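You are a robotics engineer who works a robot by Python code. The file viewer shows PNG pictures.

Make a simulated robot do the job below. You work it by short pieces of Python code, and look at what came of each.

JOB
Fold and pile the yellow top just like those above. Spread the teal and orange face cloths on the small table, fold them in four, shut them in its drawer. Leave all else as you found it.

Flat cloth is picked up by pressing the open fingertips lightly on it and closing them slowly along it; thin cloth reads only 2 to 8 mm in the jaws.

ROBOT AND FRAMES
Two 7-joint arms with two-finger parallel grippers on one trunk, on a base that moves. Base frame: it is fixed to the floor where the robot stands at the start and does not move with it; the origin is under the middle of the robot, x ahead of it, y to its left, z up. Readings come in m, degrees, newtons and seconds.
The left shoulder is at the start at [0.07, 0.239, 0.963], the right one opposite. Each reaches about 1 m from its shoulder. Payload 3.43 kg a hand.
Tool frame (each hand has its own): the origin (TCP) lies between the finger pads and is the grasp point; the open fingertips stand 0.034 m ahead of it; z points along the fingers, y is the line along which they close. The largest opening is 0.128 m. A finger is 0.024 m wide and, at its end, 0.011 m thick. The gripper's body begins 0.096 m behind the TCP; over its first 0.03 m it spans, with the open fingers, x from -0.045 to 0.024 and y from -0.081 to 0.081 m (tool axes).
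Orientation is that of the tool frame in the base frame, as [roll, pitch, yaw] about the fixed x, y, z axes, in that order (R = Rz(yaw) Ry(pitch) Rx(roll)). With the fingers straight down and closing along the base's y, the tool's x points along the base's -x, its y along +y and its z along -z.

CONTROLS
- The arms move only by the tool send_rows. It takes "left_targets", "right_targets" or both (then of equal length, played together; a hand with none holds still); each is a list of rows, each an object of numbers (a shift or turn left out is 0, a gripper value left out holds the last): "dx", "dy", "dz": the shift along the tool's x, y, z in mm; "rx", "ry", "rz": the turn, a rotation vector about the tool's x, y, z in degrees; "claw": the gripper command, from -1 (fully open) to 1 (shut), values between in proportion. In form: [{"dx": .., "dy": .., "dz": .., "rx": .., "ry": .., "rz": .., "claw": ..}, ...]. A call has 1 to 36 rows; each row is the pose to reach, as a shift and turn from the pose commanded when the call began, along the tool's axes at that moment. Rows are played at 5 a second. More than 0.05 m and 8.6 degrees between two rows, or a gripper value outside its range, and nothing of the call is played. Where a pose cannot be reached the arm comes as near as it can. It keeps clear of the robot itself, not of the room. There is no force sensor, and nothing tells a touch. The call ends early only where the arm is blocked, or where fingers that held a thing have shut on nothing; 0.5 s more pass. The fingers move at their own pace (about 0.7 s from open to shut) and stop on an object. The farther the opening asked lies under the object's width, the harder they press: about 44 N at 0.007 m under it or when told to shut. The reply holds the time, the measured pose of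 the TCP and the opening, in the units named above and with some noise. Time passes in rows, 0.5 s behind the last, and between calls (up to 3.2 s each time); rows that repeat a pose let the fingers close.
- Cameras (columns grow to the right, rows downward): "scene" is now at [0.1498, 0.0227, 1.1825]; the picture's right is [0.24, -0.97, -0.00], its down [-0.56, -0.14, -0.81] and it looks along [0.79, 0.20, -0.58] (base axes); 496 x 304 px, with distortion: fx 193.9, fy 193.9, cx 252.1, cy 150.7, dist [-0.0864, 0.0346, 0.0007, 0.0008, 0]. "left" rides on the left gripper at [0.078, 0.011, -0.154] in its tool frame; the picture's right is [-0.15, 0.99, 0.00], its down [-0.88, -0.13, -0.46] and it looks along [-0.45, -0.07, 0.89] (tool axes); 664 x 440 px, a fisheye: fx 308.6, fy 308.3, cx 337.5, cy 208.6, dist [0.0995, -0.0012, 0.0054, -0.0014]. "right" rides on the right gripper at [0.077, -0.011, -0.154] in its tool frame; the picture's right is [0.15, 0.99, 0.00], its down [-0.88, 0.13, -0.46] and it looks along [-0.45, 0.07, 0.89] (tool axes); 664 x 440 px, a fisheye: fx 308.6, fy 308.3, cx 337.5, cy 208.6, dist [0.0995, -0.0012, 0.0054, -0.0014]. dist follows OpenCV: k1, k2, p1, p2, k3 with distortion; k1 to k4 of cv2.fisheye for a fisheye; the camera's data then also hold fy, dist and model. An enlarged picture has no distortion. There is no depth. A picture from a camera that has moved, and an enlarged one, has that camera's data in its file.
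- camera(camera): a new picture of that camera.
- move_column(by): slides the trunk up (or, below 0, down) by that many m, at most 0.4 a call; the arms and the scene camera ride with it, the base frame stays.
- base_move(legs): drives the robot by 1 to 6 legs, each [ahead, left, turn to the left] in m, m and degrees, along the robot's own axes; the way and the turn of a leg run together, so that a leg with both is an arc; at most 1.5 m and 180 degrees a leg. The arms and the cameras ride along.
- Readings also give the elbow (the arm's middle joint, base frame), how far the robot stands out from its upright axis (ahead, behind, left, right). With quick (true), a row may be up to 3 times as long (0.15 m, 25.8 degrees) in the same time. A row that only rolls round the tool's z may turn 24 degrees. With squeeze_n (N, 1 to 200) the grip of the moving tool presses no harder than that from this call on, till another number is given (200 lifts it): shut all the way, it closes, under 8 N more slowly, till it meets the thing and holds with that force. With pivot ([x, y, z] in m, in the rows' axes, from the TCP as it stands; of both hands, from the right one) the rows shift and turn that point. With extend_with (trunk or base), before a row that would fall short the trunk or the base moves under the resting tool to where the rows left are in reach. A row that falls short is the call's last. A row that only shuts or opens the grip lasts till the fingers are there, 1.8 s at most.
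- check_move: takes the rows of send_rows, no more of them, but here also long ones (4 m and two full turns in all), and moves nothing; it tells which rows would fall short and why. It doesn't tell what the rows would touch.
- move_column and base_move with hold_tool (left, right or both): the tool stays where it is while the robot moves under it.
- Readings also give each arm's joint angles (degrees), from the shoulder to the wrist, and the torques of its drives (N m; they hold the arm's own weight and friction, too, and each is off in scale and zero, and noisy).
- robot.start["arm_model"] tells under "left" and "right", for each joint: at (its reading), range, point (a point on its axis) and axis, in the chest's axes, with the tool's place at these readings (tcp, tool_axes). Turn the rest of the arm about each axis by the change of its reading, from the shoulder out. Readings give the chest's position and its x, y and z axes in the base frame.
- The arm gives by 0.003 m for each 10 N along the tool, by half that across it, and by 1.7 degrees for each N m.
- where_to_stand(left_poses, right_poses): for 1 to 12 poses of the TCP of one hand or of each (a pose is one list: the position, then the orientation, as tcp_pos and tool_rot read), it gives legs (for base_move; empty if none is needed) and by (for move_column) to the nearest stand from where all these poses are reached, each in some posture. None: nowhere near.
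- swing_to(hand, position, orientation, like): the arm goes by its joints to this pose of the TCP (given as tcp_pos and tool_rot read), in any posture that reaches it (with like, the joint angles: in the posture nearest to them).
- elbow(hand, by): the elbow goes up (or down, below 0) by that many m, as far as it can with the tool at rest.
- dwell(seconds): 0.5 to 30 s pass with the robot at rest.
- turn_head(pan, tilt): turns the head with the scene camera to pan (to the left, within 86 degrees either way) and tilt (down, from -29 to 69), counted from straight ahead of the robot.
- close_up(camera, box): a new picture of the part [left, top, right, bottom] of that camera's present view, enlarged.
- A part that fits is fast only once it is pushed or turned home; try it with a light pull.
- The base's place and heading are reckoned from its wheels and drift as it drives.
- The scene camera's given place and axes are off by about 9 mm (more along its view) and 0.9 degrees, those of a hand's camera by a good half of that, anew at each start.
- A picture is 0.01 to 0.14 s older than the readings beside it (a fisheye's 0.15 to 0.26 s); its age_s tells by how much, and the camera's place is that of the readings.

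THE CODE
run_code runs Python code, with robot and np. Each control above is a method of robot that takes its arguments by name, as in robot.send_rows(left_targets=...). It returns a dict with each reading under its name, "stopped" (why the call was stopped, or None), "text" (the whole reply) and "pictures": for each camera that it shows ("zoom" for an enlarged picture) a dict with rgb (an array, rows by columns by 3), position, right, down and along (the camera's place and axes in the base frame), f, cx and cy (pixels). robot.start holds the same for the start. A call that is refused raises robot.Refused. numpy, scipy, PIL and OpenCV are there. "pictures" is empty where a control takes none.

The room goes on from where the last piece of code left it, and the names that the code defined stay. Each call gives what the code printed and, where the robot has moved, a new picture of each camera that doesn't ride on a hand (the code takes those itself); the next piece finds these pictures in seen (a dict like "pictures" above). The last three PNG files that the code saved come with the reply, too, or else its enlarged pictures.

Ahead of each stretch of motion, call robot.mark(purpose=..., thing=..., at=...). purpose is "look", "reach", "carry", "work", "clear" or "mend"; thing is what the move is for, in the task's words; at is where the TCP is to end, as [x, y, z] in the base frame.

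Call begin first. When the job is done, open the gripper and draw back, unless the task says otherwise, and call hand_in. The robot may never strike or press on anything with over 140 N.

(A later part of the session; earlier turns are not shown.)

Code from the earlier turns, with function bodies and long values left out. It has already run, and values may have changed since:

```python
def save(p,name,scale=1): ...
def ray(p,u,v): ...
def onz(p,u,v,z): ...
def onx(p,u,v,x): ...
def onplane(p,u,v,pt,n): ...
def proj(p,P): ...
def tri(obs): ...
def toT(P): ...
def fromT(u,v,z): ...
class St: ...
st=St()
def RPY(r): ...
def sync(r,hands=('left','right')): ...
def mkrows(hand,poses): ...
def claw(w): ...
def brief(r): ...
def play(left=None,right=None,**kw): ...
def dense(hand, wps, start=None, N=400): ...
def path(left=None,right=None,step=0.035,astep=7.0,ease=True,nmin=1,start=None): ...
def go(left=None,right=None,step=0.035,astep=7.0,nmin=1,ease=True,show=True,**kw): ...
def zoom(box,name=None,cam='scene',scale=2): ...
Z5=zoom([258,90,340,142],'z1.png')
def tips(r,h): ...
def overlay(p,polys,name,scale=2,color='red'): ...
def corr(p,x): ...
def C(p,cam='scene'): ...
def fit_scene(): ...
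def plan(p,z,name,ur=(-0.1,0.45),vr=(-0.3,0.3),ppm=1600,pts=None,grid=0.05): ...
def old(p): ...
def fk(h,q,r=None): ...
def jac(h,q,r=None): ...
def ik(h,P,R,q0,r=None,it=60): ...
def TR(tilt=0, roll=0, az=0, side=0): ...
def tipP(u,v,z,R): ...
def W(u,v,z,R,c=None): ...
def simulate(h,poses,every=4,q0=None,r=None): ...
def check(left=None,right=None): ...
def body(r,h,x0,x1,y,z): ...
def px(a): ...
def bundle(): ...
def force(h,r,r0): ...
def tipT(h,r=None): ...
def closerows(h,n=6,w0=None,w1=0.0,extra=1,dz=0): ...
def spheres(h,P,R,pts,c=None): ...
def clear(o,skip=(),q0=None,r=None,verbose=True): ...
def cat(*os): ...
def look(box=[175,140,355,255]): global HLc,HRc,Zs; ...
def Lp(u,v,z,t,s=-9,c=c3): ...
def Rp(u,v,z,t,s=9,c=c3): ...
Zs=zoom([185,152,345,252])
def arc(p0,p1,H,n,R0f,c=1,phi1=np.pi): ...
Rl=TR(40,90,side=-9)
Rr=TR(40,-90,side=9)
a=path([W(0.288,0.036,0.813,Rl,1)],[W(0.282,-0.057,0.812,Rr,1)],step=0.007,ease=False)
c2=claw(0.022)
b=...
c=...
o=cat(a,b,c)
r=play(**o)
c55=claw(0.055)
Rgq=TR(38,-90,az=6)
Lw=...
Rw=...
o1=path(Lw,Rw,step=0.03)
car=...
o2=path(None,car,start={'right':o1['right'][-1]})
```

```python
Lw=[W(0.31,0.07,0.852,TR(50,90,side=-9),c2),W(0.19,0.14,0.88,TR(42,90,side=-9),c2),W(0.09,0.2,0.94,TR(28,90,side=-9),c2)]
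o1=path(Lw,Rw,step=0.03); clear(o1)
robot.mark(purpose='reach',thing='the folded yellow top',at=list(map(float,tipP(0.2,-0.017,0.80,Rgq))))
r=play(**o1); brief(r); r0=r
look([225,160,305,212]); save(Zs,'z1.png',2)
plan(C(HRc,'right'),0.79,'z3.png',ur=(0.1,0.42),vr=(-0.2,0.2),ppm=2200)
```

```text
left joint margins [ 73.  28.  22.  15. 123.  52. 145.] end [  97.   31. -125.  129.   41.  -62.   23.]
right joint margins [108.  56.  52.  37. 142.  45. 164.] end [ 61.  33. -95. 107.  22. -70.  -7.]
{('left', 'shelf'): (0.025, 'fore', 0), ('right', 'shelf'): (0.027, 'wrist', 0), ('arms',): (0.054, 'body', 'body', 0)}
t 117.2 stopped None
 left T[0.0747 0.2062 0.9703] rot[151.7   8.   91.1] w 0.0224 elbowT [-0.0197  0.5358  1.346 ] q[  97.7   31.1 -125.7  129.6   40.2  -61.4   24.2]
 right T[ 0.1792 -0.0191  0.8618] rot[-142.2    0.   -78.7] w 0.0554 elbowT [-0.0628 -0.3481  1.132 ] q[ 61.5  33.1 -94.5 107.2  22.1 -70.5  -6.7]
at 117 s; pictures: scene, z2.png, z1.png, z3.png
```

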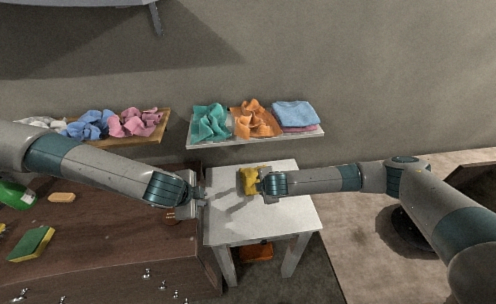

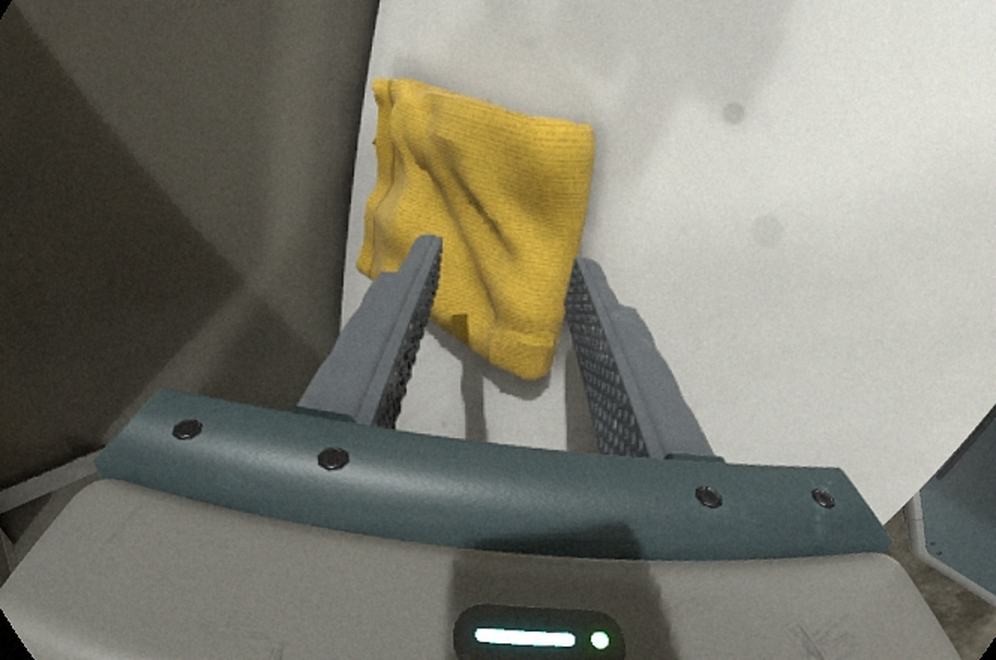

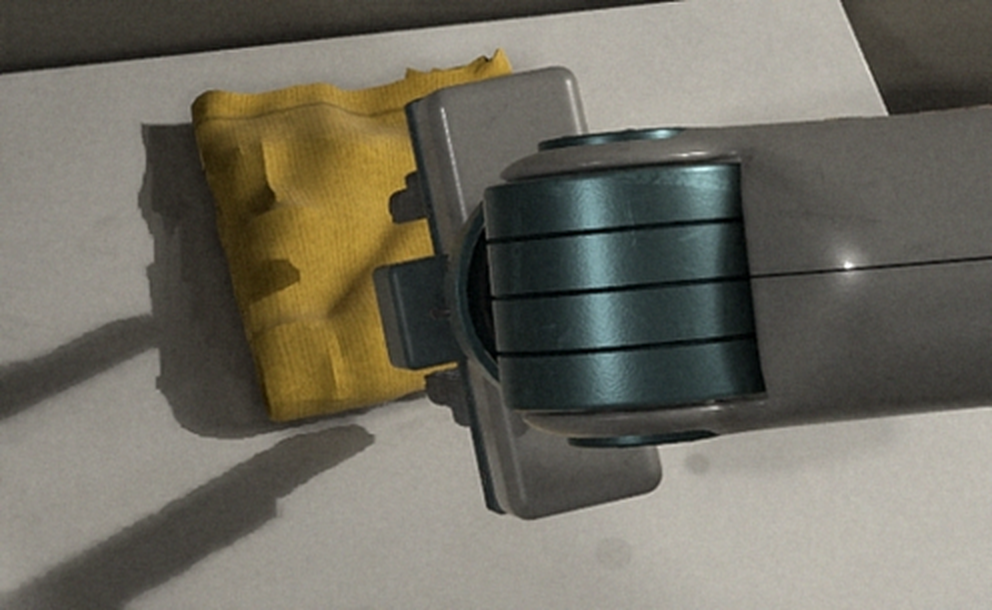

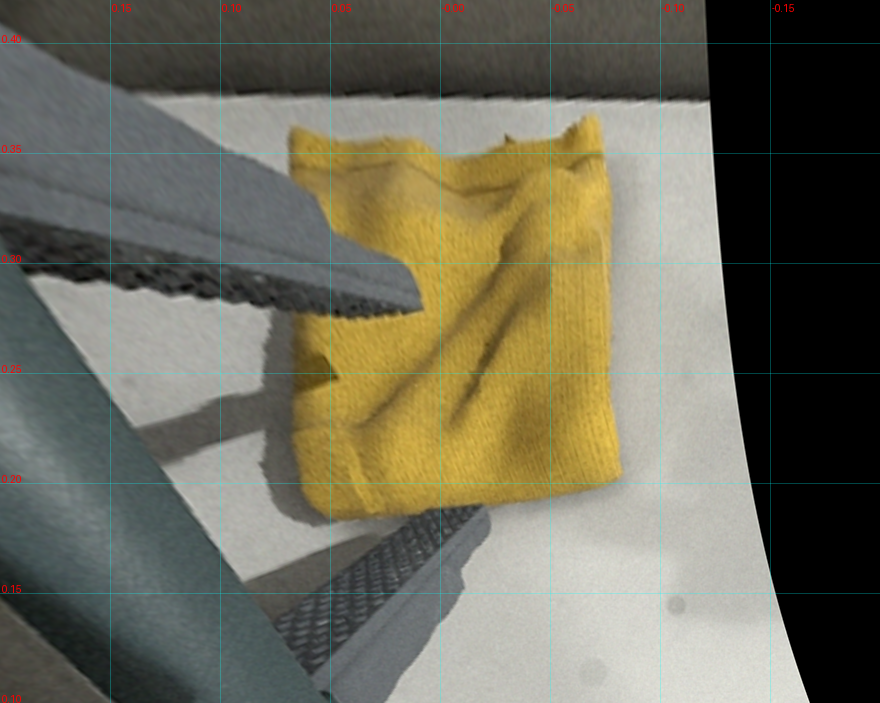

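```python
def checkd(o,k=34):
    n=len(next(iter(o.values()))); idx=np.unique(np.linspace(0,n-1,min(n,k)).round().astype(int))
    check(**{h:[o[h][i] for i in idx] for h in o})
def carry(var):
    t1,t2,rend=var
    return [W(0.215,-0.014,0.79,Rgq,1),W(0.14,-0.02,0.89,TR(28,-90,az=4),1),W(0.075,-0.04,0.98,TR(14,-80),1),W(0.06,-0.08,1.09,TR(t1,-25),1),W(0.07,-0.12,1.2,TR(t1,30),1),W(0.13,-0.15,1.295,TR(t2,75),1),W(0.25,-0.16,1.305,TR(30,rend),1),W(0.35,-0.16,1.29,TR(33,rend),1),W(0.31,-0.16,1.22,TR(42,rend),1),W(0.24,-0.16,1.155,TR(52,rend),1)]
for var in [(12,22,90),(18,28,90)]:
    o2=path(None,carry(var)); print(var,len(o2['right'])); _=simulate('right',o2['right'],6); checkd(o2)
```

```text
(12, 22, 90) 44
right 0 [ 60.  32. -95. 102.  21. -67.  -7.] err 0.000 wrist [ 0.04 -0.03  1.02] elbow [-0.06 -0.34  1.12]
right 6 [ 70.  36. -87. 123.  50. -89.  -1.] err 0.000 wrist [ 0.01 -0.03  1.19] elbow [-0.05 -0.37  1.19]
right 12 [  76.   39.  -73.  128.   73. -102.   34.] err 0.000 wrist [ 0.   -0.06  1.31] elbow [-0.05 -0.39  1.24]
right 18 [  80.   42.  -65.  127.   83. -108.   72.] err 0.000 wrist [ 0.   -0.09  1.39] elbow [-0.05 -0.4   1.27]
right 24 [  87.   44.  -59.  122.   92. -113.  109.] err 0.000 wrist [ 0.01 -0.12  1.47] elbow [-0.06 -0.42  1.32]
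right 30 [  95.   44.  -57.  114.   87. -114.  139.] err 0.000 wrist [ 0.03 -0.15  1.54] elbow [-0.07 -0.42  1.36]
right 36 [ 94.  34. -61.  82.  65. -97. 130.] err 0.000 wrist [ 0.2  -0.16  1.52] elbow [-0.02 -0.36  1.35]
right 42 [ 73.  50. -64. 122.  40. -85. 155.] err 0.000 wrist [ 0.04 -0.16  1.33] elbow [-0.1  -0.45  1.24]
right 43 [ 71.  51. -65. 125.  38. -85. 156.] err 0.000 wrist [ 0.03 -0.16  1.32] elbow [-0.11 -0.46  1.24]
right hand would fall short: row 26, 27, 28, 29, 30, 31, 32, 33 (row 26: joint 7 at its end (1 is at the shoulder); short by 0.01 m and 43.0 degrees; another posture of the arm reaches the last pose; with extend_with the robot looks for a place from which the rows are in reach)
(18, 28, 90) 44
right 0 [ 60.  32. -95. 102.  21. -67.  -7.] err 0.000 wrist [ 0.04 -0.03  1.02] elbow [-0.06 -0.34  1.12]
right 6 [ 70.  36. -87. 123.  51. -89.  -1.] err 0.000 wrist [ 0.01 -0.03  1.19] elbow [-0.05 -0.37  1.19]
right 12 [  75.   40.  -73.  131.   69. -101.   35.] err 0.000 wrist [-0.01 -0.06  1.3 ] elbow [-0.05 -0.39  1.23]
right 18 [  79.   42.  -64.  132.   78. -108.   75.] err 0.000 wrist [-0.02 -0.09  1.38] elbow [-0.06 -0.41  1.26]
right 24 [  85.   44.  -56.  127.   87. -113.  111.] err 0.000 wrist [-0.01 -0.12  1.46] elbow [-0.06 -0.42  1.31]
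right 30 [  91.   44.  -52.  119.   82. -115.  140.] err 0.000 wrist [ 0.   -0.15  1.53] elbow [-0.07 -0.42  1.34]
right 36 [ 92.  33. -58.  82.  62. -99. 129.] err 0.000 wrist [ 0.2  -0.16  1.52] elbow [-0.02 -0.35  1.34]
right 42 [ 70.  49. -60. 122.  40. -87. 153.] err 0.000 wrist [ 0.04 -0.16  1.33] elbow [-0.1  -0.45  1.23]
right 43 [ 68.  50. -60. 125.  37. -87. 154.] err 0.000 wrist [ 0.03 -0.16  1.32] elbow [-0.11 -0.45  1.22]
right hand would fall short: row 26, 27, 28, 29, 30, 31, 32, 33, 34 (row 26: joint 7 at its end (1 is at the shoulder); short by 0.01 m and 43.0 degrees; another posture of the arm reaches the last pose; with extend_with the robot looks for a place from which the rows are in reach)
at 117 s; pictures: scene
```

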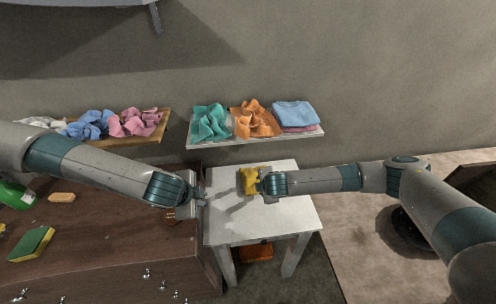

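```python
def mkrows(hand,poses):
    p0,R0_=st.cmd[hand]; rows=[]; prev=np.zeros(3)
    for p,R,c in poses:
        d=R0_.inv().apply(np.array(p)-p0)*1000; rv=(R0_.inv()*R).as_rotvec(degrees=True)
        a=np.linalg.norm(rv)
        if a>1e-6:
            alt=rv*(a-360)/a
            if np.linalg.norm(alt-prev)<np.linalg.norm(rv-prev): rv=alt
        prev=rv
        row=dict(dx=float(d[0]),dy=float(d[1]),dz=float(d[2]),rx=float(rv[0]),ry=float(rv[1]),rz=float(rv[2]))
        if c is not None: row['claw']=float(np.clip(c,-1,1))
        rows.append(row)
    return rows
for var in [(12,22,90)]:
    o2=path(None,carry(var)); checkd(o2)
```

```text
every row is in reach
at 117 s; pictures: scene
```

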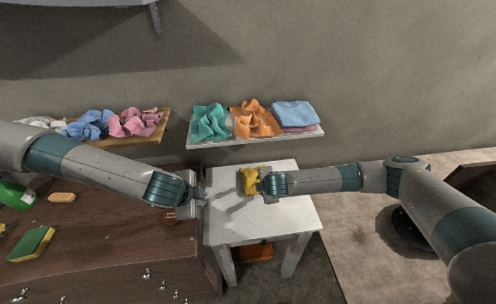

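```python
c12=claw(0.014)
a=path(None,[W(0.238,-0.012,0.818,TR(30,-90,az=3),c12),W(0.245,-0.01,0.7965,TR(27,-90,az=3),c12)],step=0.015)
b=path(None,[W(0.16,-0.01,0.7925,TR(12,-90,az=3),c12)],step=0.015,start={'right':a['right'][-1]})
o=cat(a,b); clear(o)
robot.mark(purpose='work',thing='slide the folded yellow top out from under the shelf',at=list(map(float,b['right'][-1][0])))
r=play(**o); brief(r); print(tipT('right'),force('right',r,r0))
look([225,170,305,222]); save(Zs,'z1.png',2)
plan(C(HRc,'right'),0.79,'z3.png',ur=(0.05,0.37),vr=(-0.2,0.2),ppm=2200)
```

```text
right joint margins [105.  49.  53.  40. 109.  42. 152.] end [ 65.  27. -93.  94.  55. -73. -20.]
{('right', 'shelf'): (0.024, 'wrist', 6)}
t 120.3 stopped None
 left T[0.0747 0.2052 0.9695] rot[151.7   8.   91.1] w 0.0224 elbowT [-0.0188  0.5347  1.345 ] q[  97.7   31.  -125.6  129.6   40.3  -61.5   24.2]
 right T[ 0.1539 -0.0097  0.8274] rot[-167.9   -0.1  -81.5] w 0.0134 elbowT [-0.0351 -0.3106  1.144 ] q[ 65.   27.5 -93.   94.7  54.3 -73.6 -19.2]
[ 0.161  -0.0094  0.7942] [ 0.2404 -0.2635  2.2072]
at 120 s; pictures: scene, z2.png, z1.png, z3.png
```

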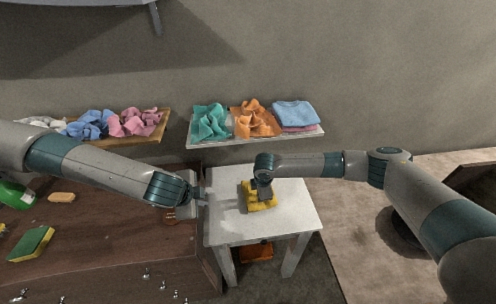

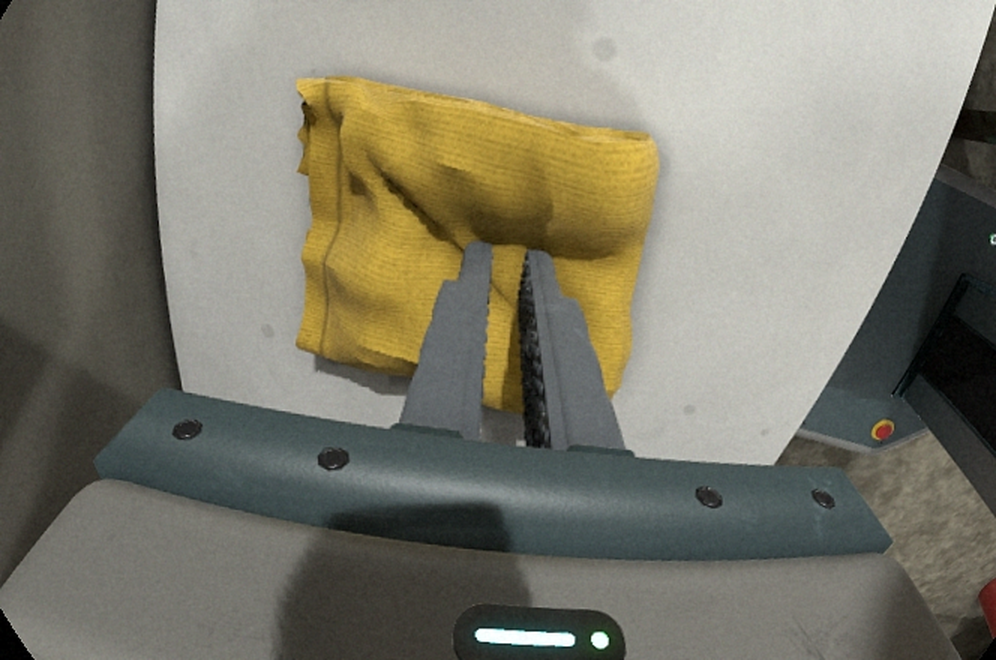

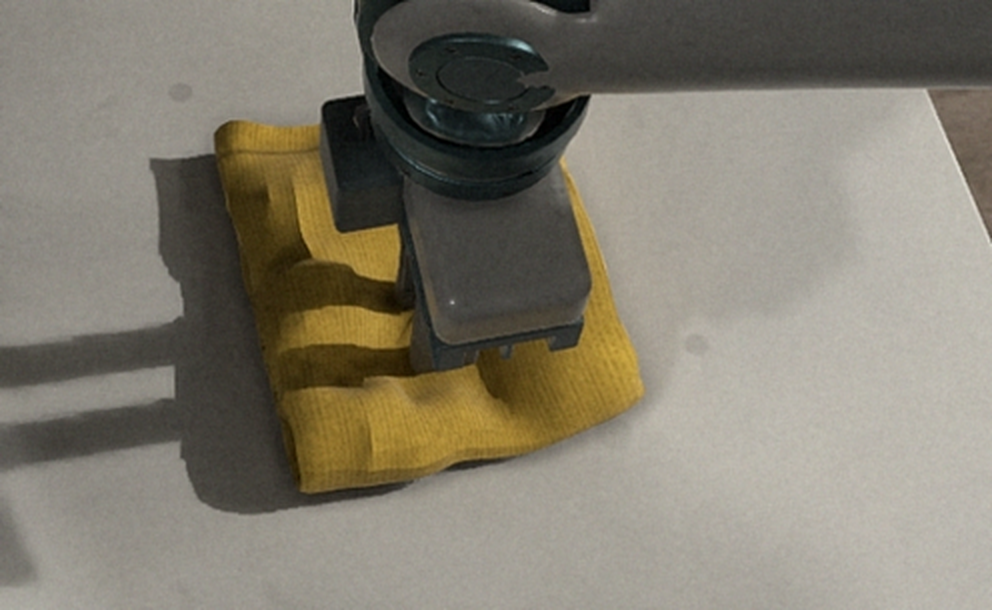

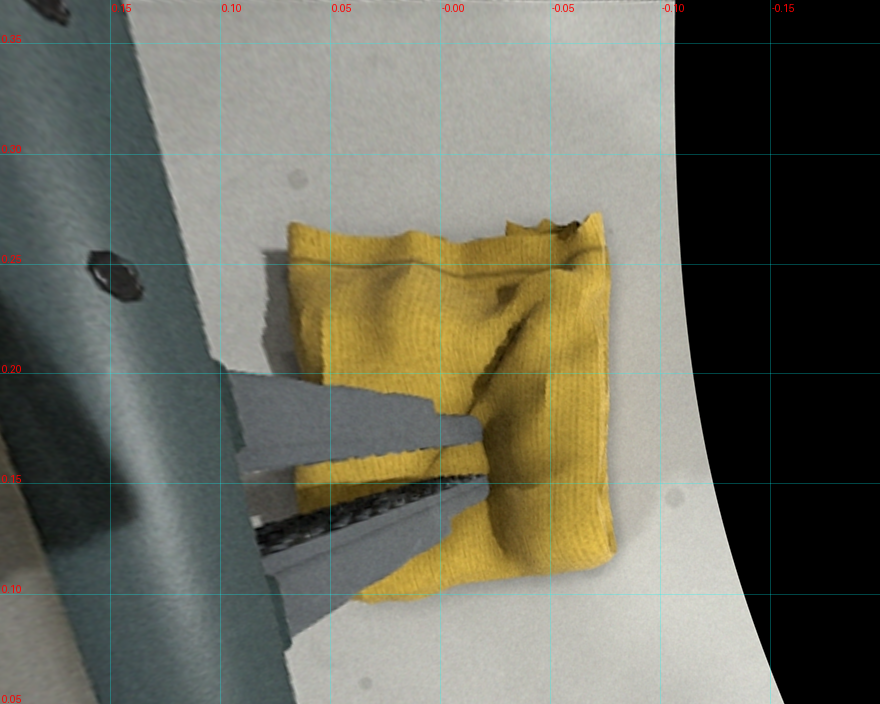

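```python
Rq=TR(9,-90,az=3)
a=path(None,[W(0.152,-0.01,0.815,TR(11,-90,az=3),claw(0.025)),W(0.124,-0.011,0.815,Rq,c55),W(0.121,-0.011,0.787,Rq,c55)],step=0.014)
n=7
b={'right':[W(0.121+0.02*(i+1)/n,-0.011,0.787-0.001*(i+1)/n,Rq,claw(0.055*(1-(i+1)/n))) for i in range(n)]}; b['right'].append(b['right'][-1])
o=cat(a,b); clear(o)
robot.mark(purpose='reach',thing='the folded yellow top',at=list(map(float,b['right'][-1][0])))
r=play(**o); brief(r); print(tipT('right'),force('right',r,r0))
look([225,170,305,222]); save(Zs,'z1.png',2); zoom([230,110,450,256],'z3.png','right',1)
```

```text
right joint margins [104.  51.  53.  43. 106.  38. 152.] end [ 64.  28. -93.  95.  57. -74. -20.]
{('right', 'shelf'): (0.03, 'wrist', 0)}
t 123.8 stopped None
 left T[0.0739 0.2057 0.97  ] rot[151.7   8.   91.1] w 0.0224 elbowT [-0.0187  0.5357  1.345 ] q[  97.6   31.  -125.7  129.5   40.2  -61.4   24.2]
 right T[ 0.1344 -0.0097  0.8229] rot[-171.1   -0.1  -81.5] w 0.0084 elbowT [-0.0372 -0.3114  1.143 ] q[ 64.6  27.6 -93.2  95.4  56.9 -74.7 -19.5]
[ 0.1397 -0.0095  0.7893] [-2.6222  0.0406  7.6533]
at 124 s; pictures: scene, z2.png, z1.png, z3.png
```

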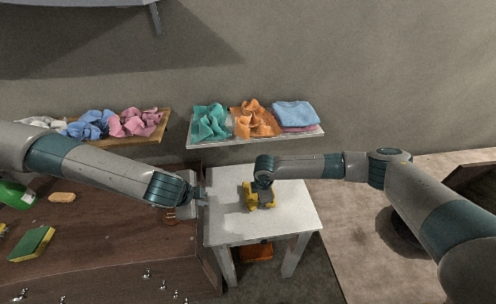

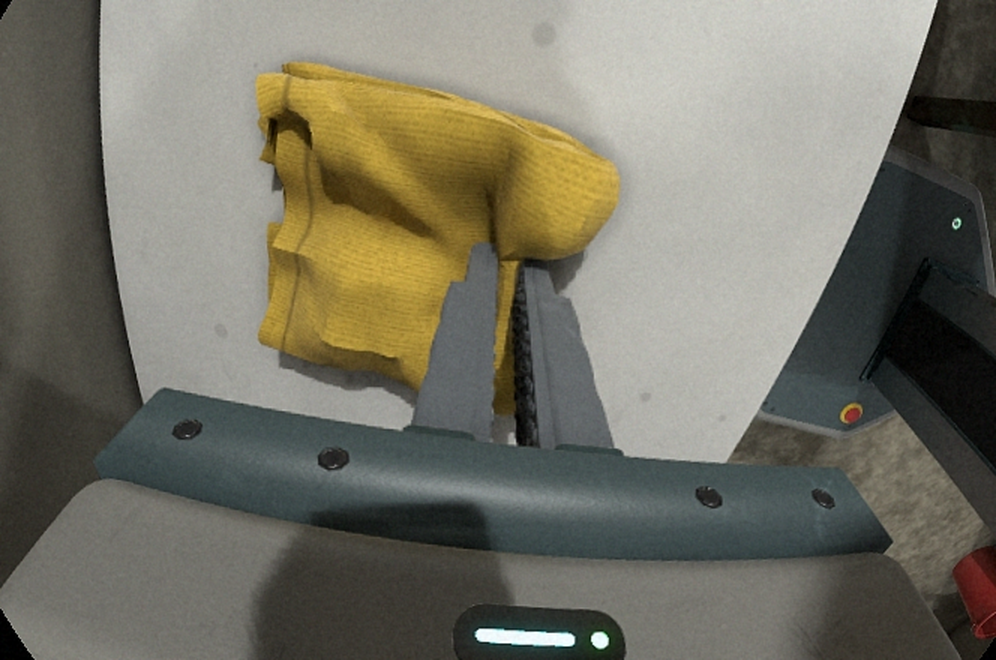

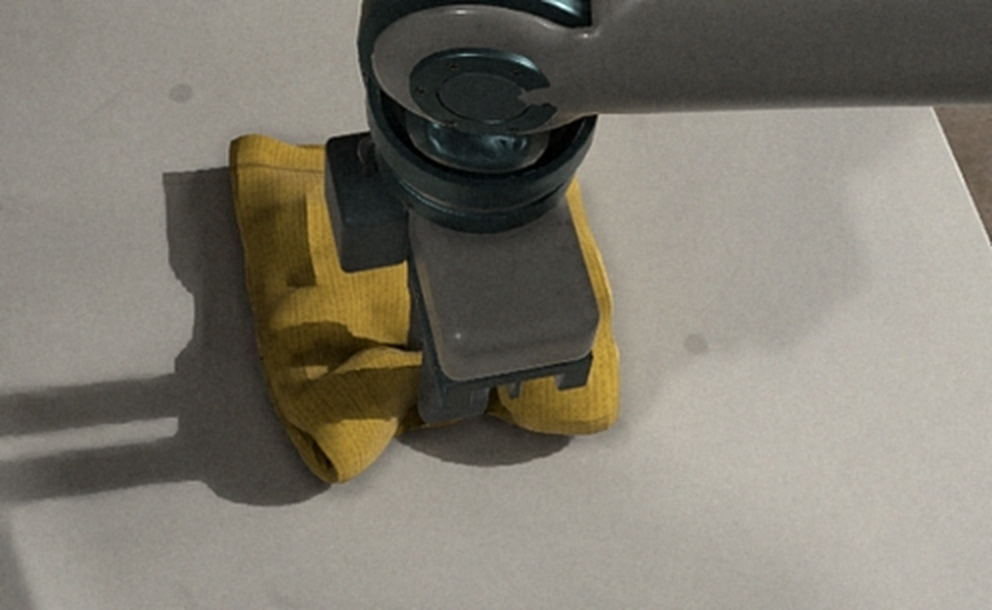

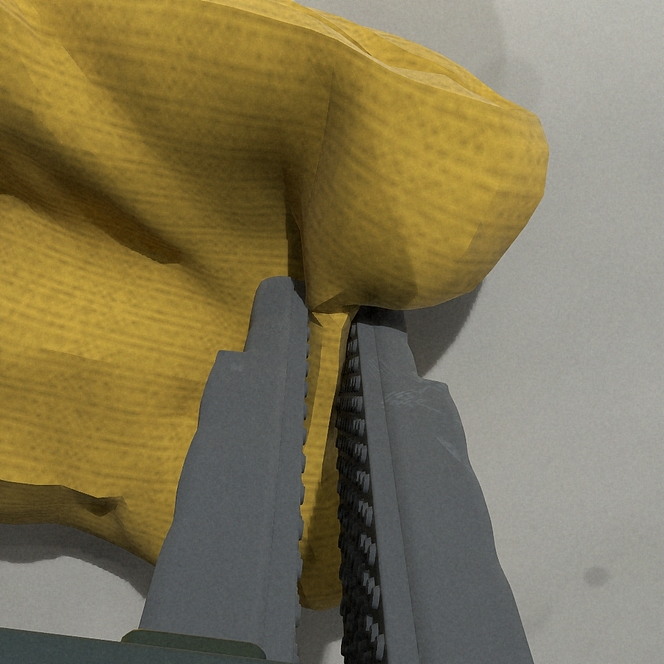

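```python
car=[W(0.125,-0.012,0.85,TR(12,-90,az=3),1),W(0.09,-0.03,0.94,TR(10,-88,az=2),1),W(0.065,-0.06,1.03,TR(8,-50),1),W(0.06,-0.10,1.13,TR(8,5),1),W(0.07,-0.135,1.22,TR(14,55),1),W(0.13,-0.155,1.295,TR(23,90),1)]
o=path(None,car,step=0.03,astep=7.5); print(len(o['right'])); clear(o); checkd(o)
robot.mark(purpose='carry',thing='the folded yellow top',at=list(map(float,tipP(0.245,-0.16,1.155,TR(50,90)))))
r=play(**o); brief(r)
look([230,40,400,170])
```

```text
32
right joint margins [71. 51. 54. 20. 71.  5. 17.] end [  99.   46.  -62.  114.   88. -110.  155.]
{('right', 'shelf'): (0.037, 'body', 3)}
every row is in reach
t 130.9 stopped None
 left T[0.0743 0.2048 0.9699] rot[151.7   8.   91.1] w 0.0224 elbowT [-0.0187  0.5357  1.345 ] q[  97.8   31.  -125.6  129.7   40.4  -61.5   24.2]
 right T[ 0.117  -0.1546  1.3266] rot[157.    0.1  95.5] w 0.0073 elbowT [-0.104  -0.4427  1.421 ] q[ 109.2   48.6  -76.   114.7   92.  -101.3  156.2]
at 133 s; pictures: scene, z3.png, z1.png, z2.png
```

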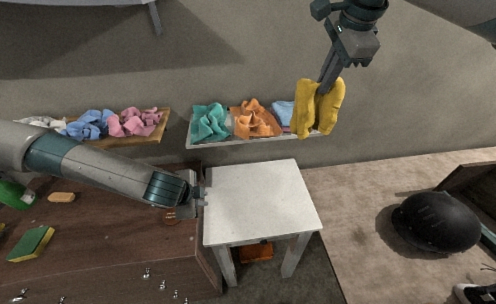

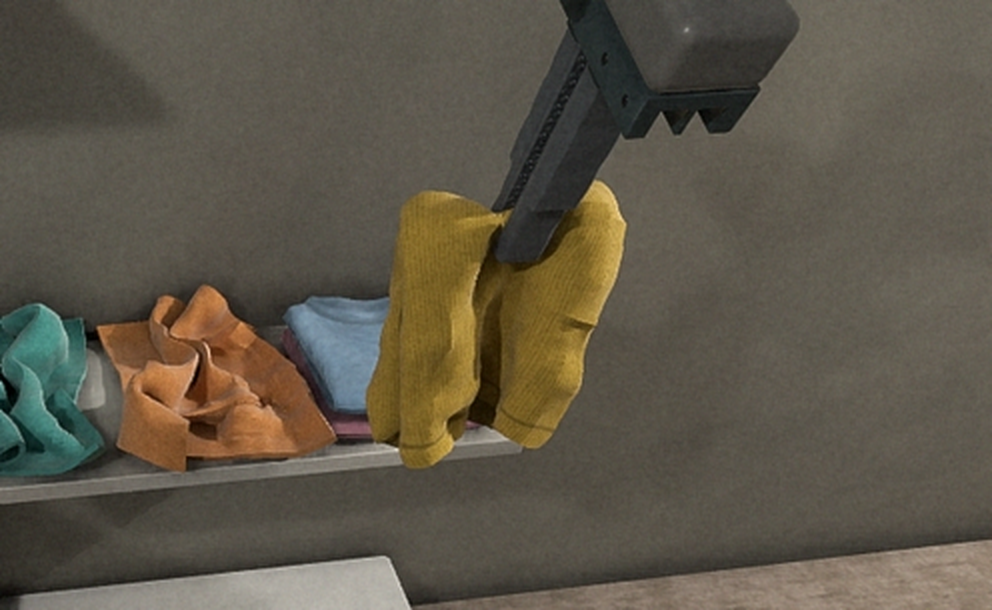

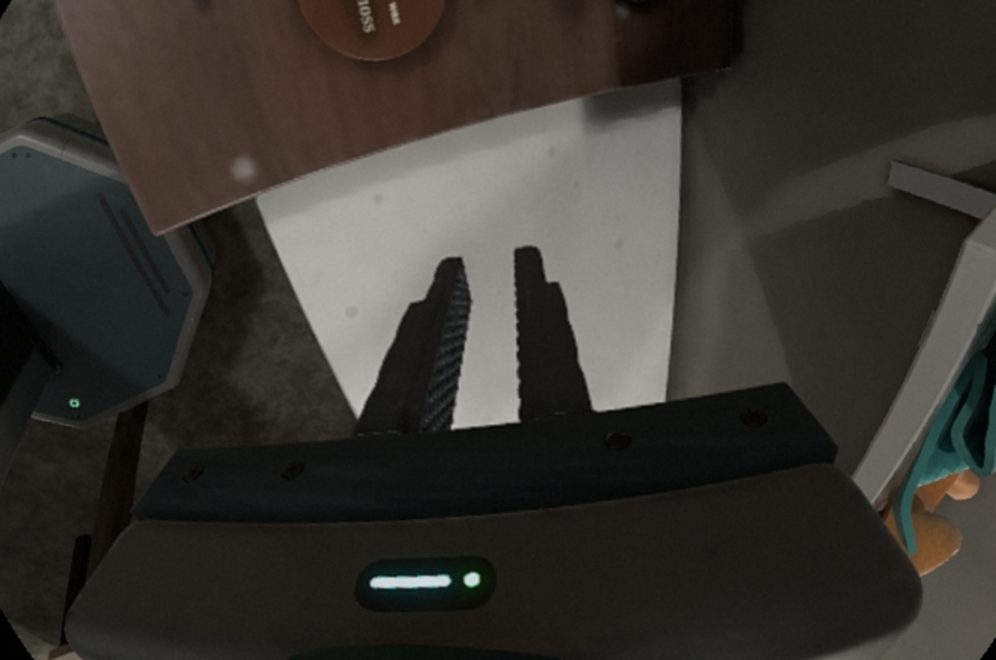

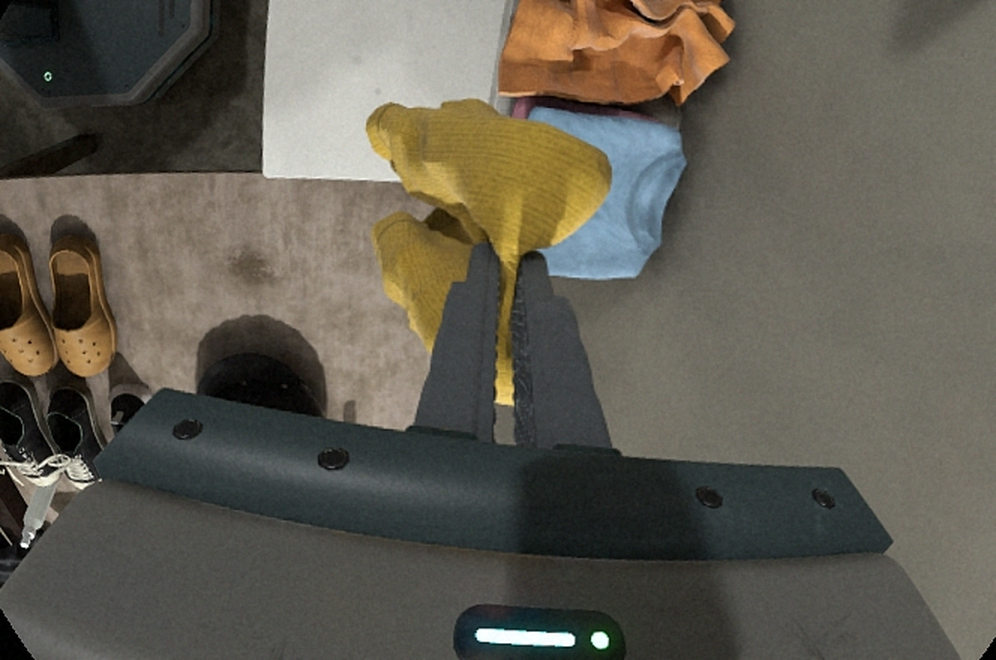

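```python
print('hemL',tri([(C(Zs),415/2,466/2),(C(HRc,'right'),374/1.5,122/1.5)])[1],toT(tri([(C(Zs),415/2,466/2),(C(HRc,'right'),374/1.5,122/1.5)])[0]))
print('hemR',toT(tri([(C(Zs),535/2,446/2),(C(HRc,'right'),378/1.5,232/1.5)])[0]))
for n,a,b in [('neckR',(470,128),(661,247)),('neckL',(238,139),(686,160)),('backR',(590,143),(637,277)),('frontL',(298,425),(531,108))]:
    X,e=tri([(C(Z5),a[0]/2,a[1]/2),(C(HRc,'right'),b[0]/1.5,b[1]/1.5)]); print(n,toT(X),e)
zoom([230,40,470,280],'z1.png','right',1.5)
plan(C(Z5),1.135,'z2.png',ur=(0.15,0.45),vr=(-0.3,0.02),ppm=2600)
```

```text
hemL [0.002, 0.002] [ 0.0894 -0.1075  1.1703]
hemR [ 0.0939 -0.1817  1.1738]
neckR [ 0.3849 -0.2018  1.1275] [0.0007, 0.0007]
neckL [ 0.3744 -0.1113  1.1372] [0.0009, 0.0009]
backR [ 0.3582 -0.2343  1.1331] [0.0009, 0.0009]
frontL [ 0.2097 -0.0906  1.1318] [0.0003, 0.0003]
at 133 s; pictures: z1.png, z2.png
```

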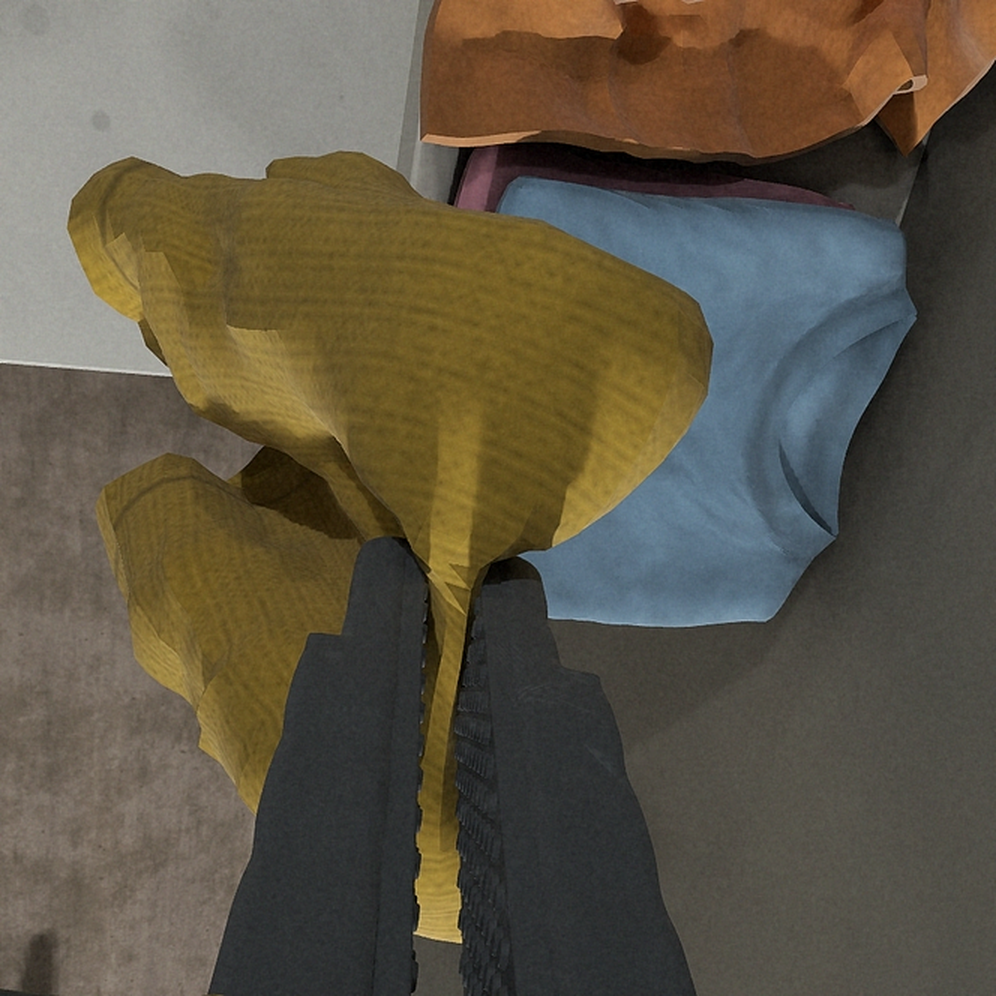

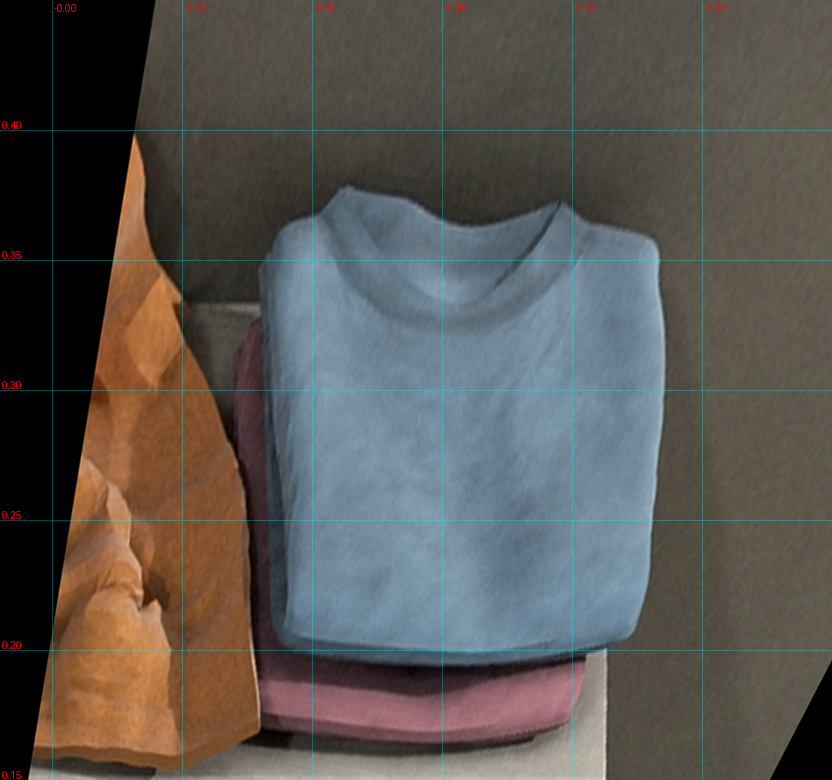

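```python
car=[W(0.25,-0.163,1.30,TR(42,90),1),W(0.352,-0.165,1.285,TR(60,90),1)]
o=path(None,car,step=0.03,astep=6); clear(o); checkd(o)
r=play(**o); brief(r)
look([250,50,380,140]); zoom([200,20,500,280],'z1.png','right',1.5)
```

```text
right joint margins [62. 70. 66. 30. 75. 16. 17.] end [ 96.  47. -81. 105.  45. -71. 153.]
{}
every row is in reach
t 134.9 stopped None
 left T[0.0743 0.2047 0.97  ] rot[151.7   8.   91.1] w 0.0224 elbowT [-0.0187  0.5357  1.346 ] q[  97.7   31.  -125.6  129.7   40.2  -61.6   24.3]
 right T[ 0.3223 -0.1649  1.3023] rot[120.2   0.3  95.1] w 0.0073 elbowT [-0.0779 -0.4331  1.352 ] q[ 96.1  46.9 -81.1 105.9  44.9 -71.9 153.9]
at 136 s; pictures: scene, z3.png, z2.png, z1.png
```

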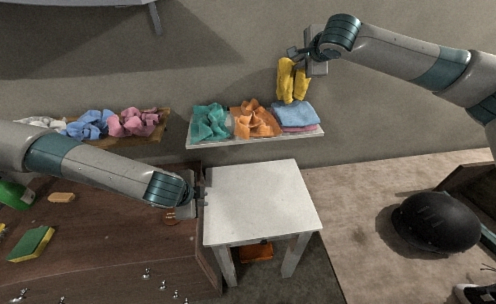

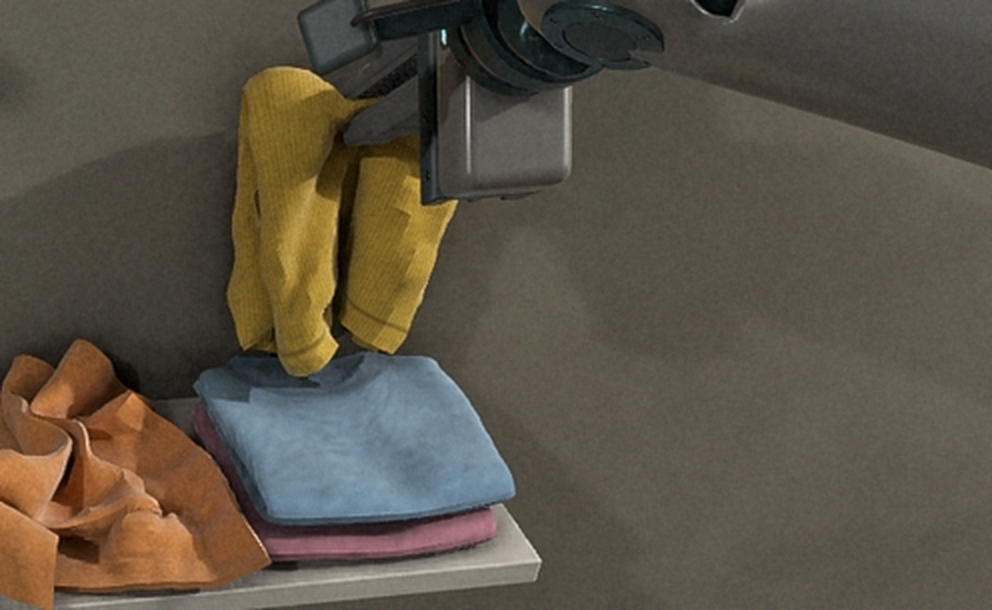

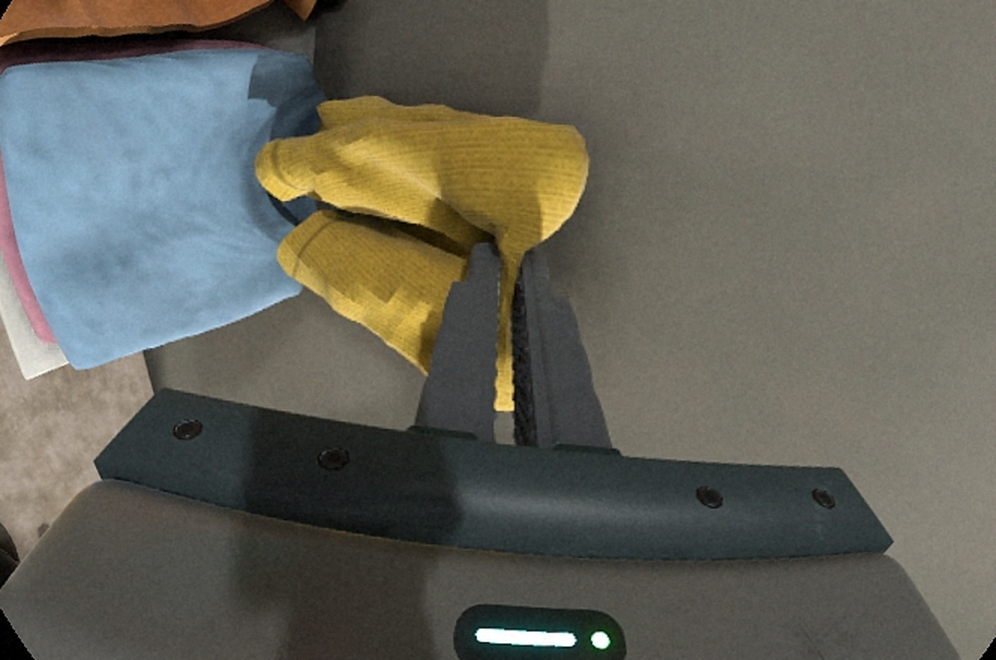

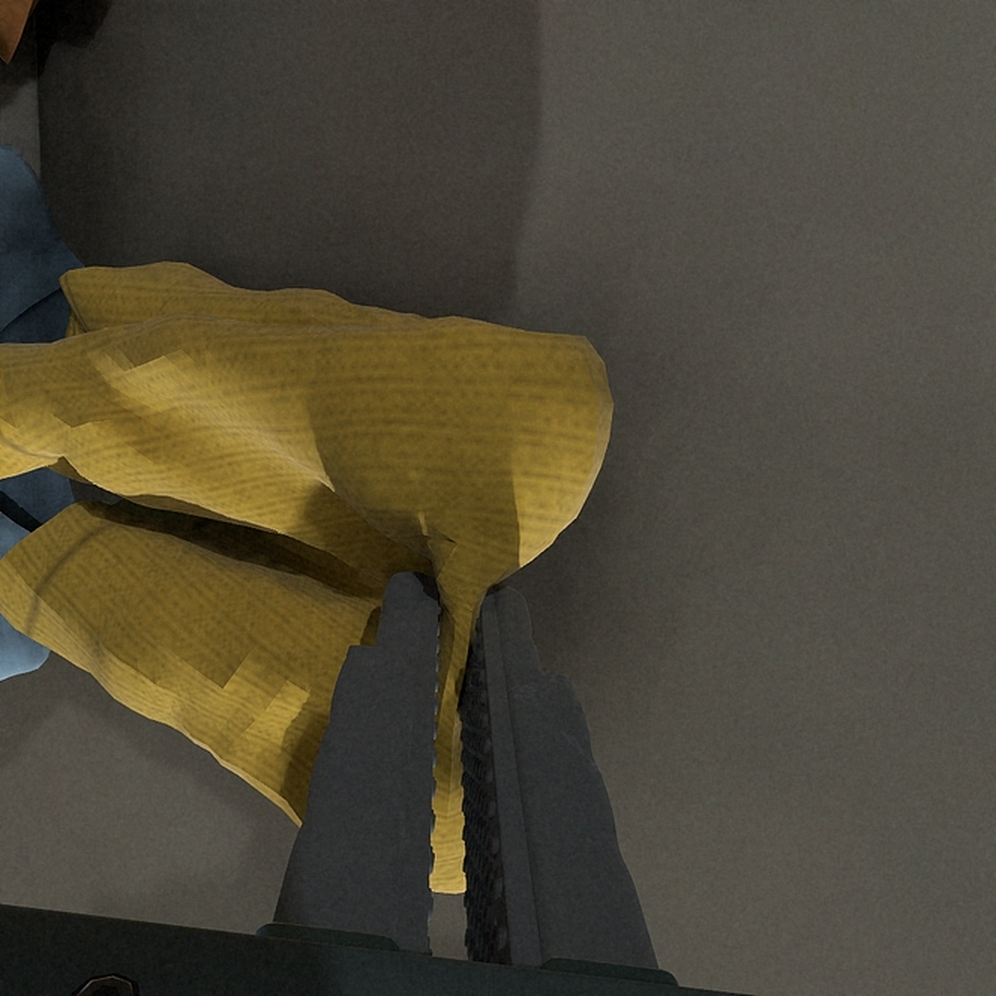

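```python
print('hemL',toT(tri([(C(Zs),300/2,376/2),(C(HRc,'right'),257/1.5,165/1.5)])[0]))
print('hemR',toT(tri([(C(Zs),388/2,354/2),(C(HRc,'right'),280/1.5,262/1.5)])[0]))
print('neckL',toT(tri([(C(Zs),243/2,351/2),(C(HRc,'right'),317/1.5,103/1.5)])[0]))
```

```text
hemL [ 0.3217 -0.1392  1.1495]
hemR [ 0.3298 -0.1942  1.1552]
neckL [ 0.359  -0.1112  1.149 ]
at 136 s; pictures: none, as the robot has not moved
```

```python
car=[W(0.35,-0.162,1.266,TR(60,90),1),W(0.295,-0.16,1.255,TR(60,90),1),W(0.25,-0.16,1.228,TR(60,90),1),W(0.22,-0.16,1.19,TR(60,90),1),W(0.225,-0.16,1.168,TR(60,90),1)]
o=path(None,car,step=0.014,astep=6); clear(o); checkd(o)
r=play(**o); brief(r)
look([250,70,360,145])
```

```text
right joint margins [ 75.  70.  62.  12. 120.  35.   1.] end [ 85.  56. -85. 131.  29. -79. 171.]
{}
every row is in reach
t 139.6 stopped None
 left T[0.0744 0.2047 0.97  ] rot[151.7   8.   91.1] w 0.0224 elbowT [-0.0187  0.5357  1.346 ] q[  97.8   31.  -125.7  129.6   40.3  -61.4   24.2]
 right T[ 0.1953 -0.1598  1.1855] rot[120.1   0.3  95.2] w 0.0073 elbowT [-0.1241 -0.4637  1.213 ] q[ 66.4  52.2 -61.3 132.   28.  -86.9 158.6]
at 140 s; pictures: scene, z3.png, z1.png, z2.png
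```

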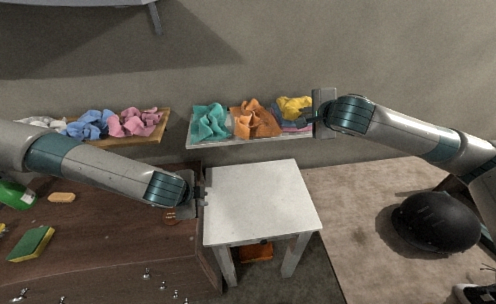

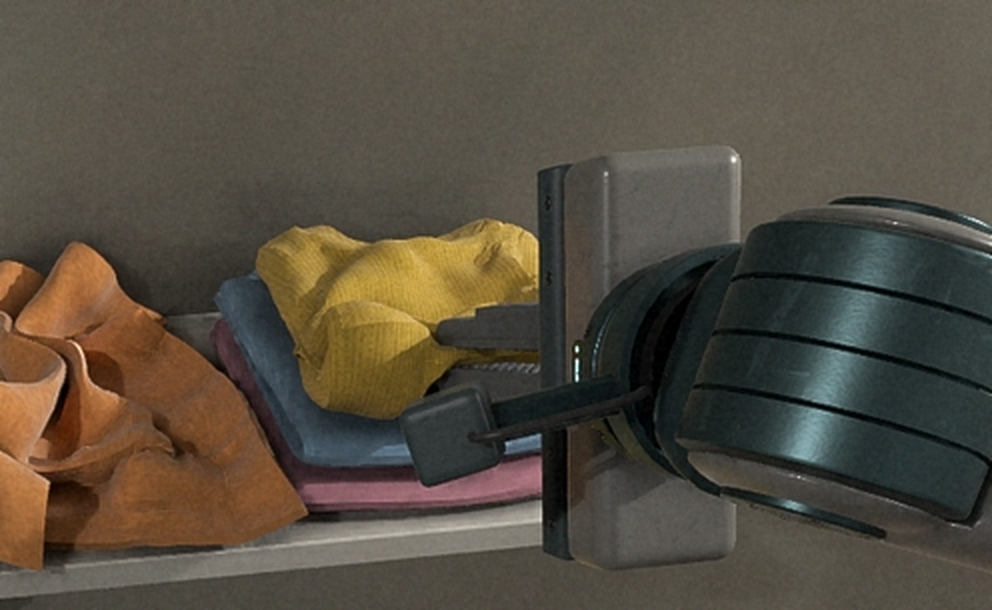

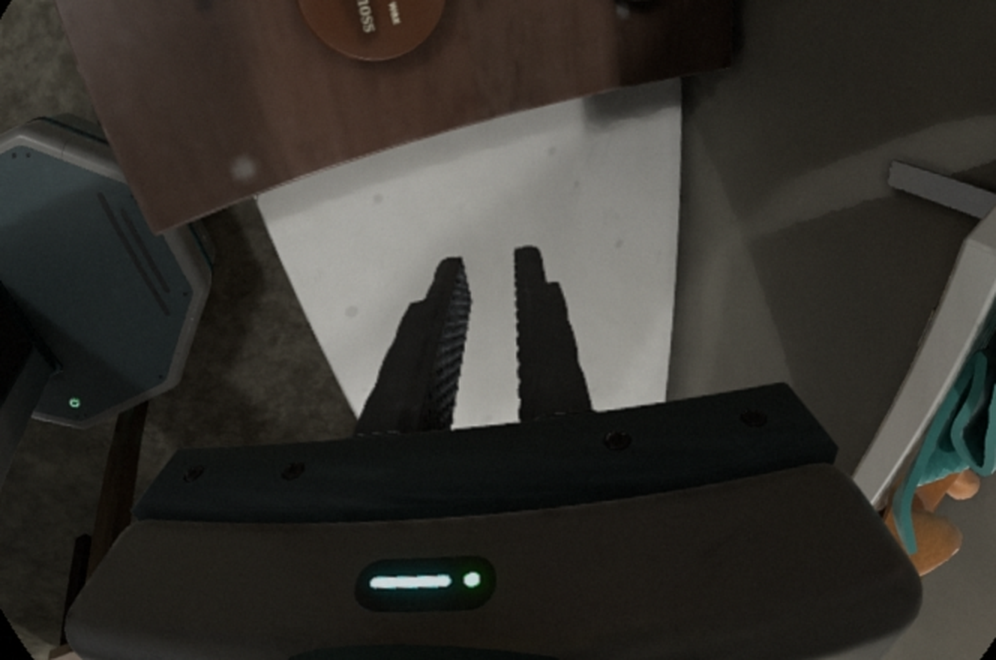

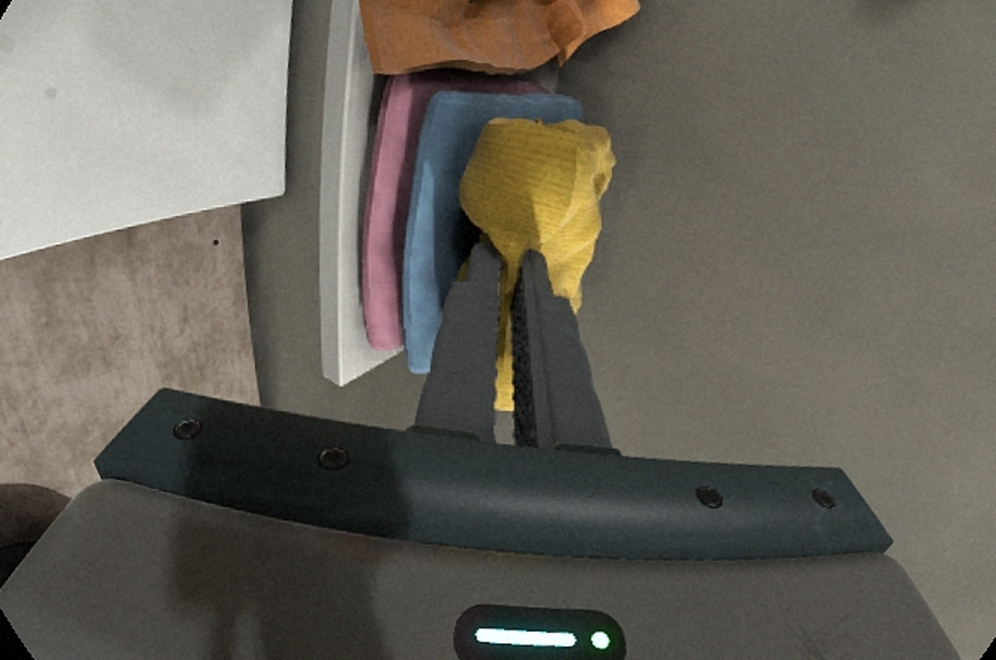

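```python
Zj=zoom([268,88,322,124],'z1.png'); zoom([280,50,460,230],'z2.png','right',1.5)
plan(C(Zs),1.155,'z3.png',ur=(0.15,0.45),vr=(-0.3,0.02),ppm=2600)
```

```text
at 140 s; pictures: z1.png, z2.png, z3.png
```

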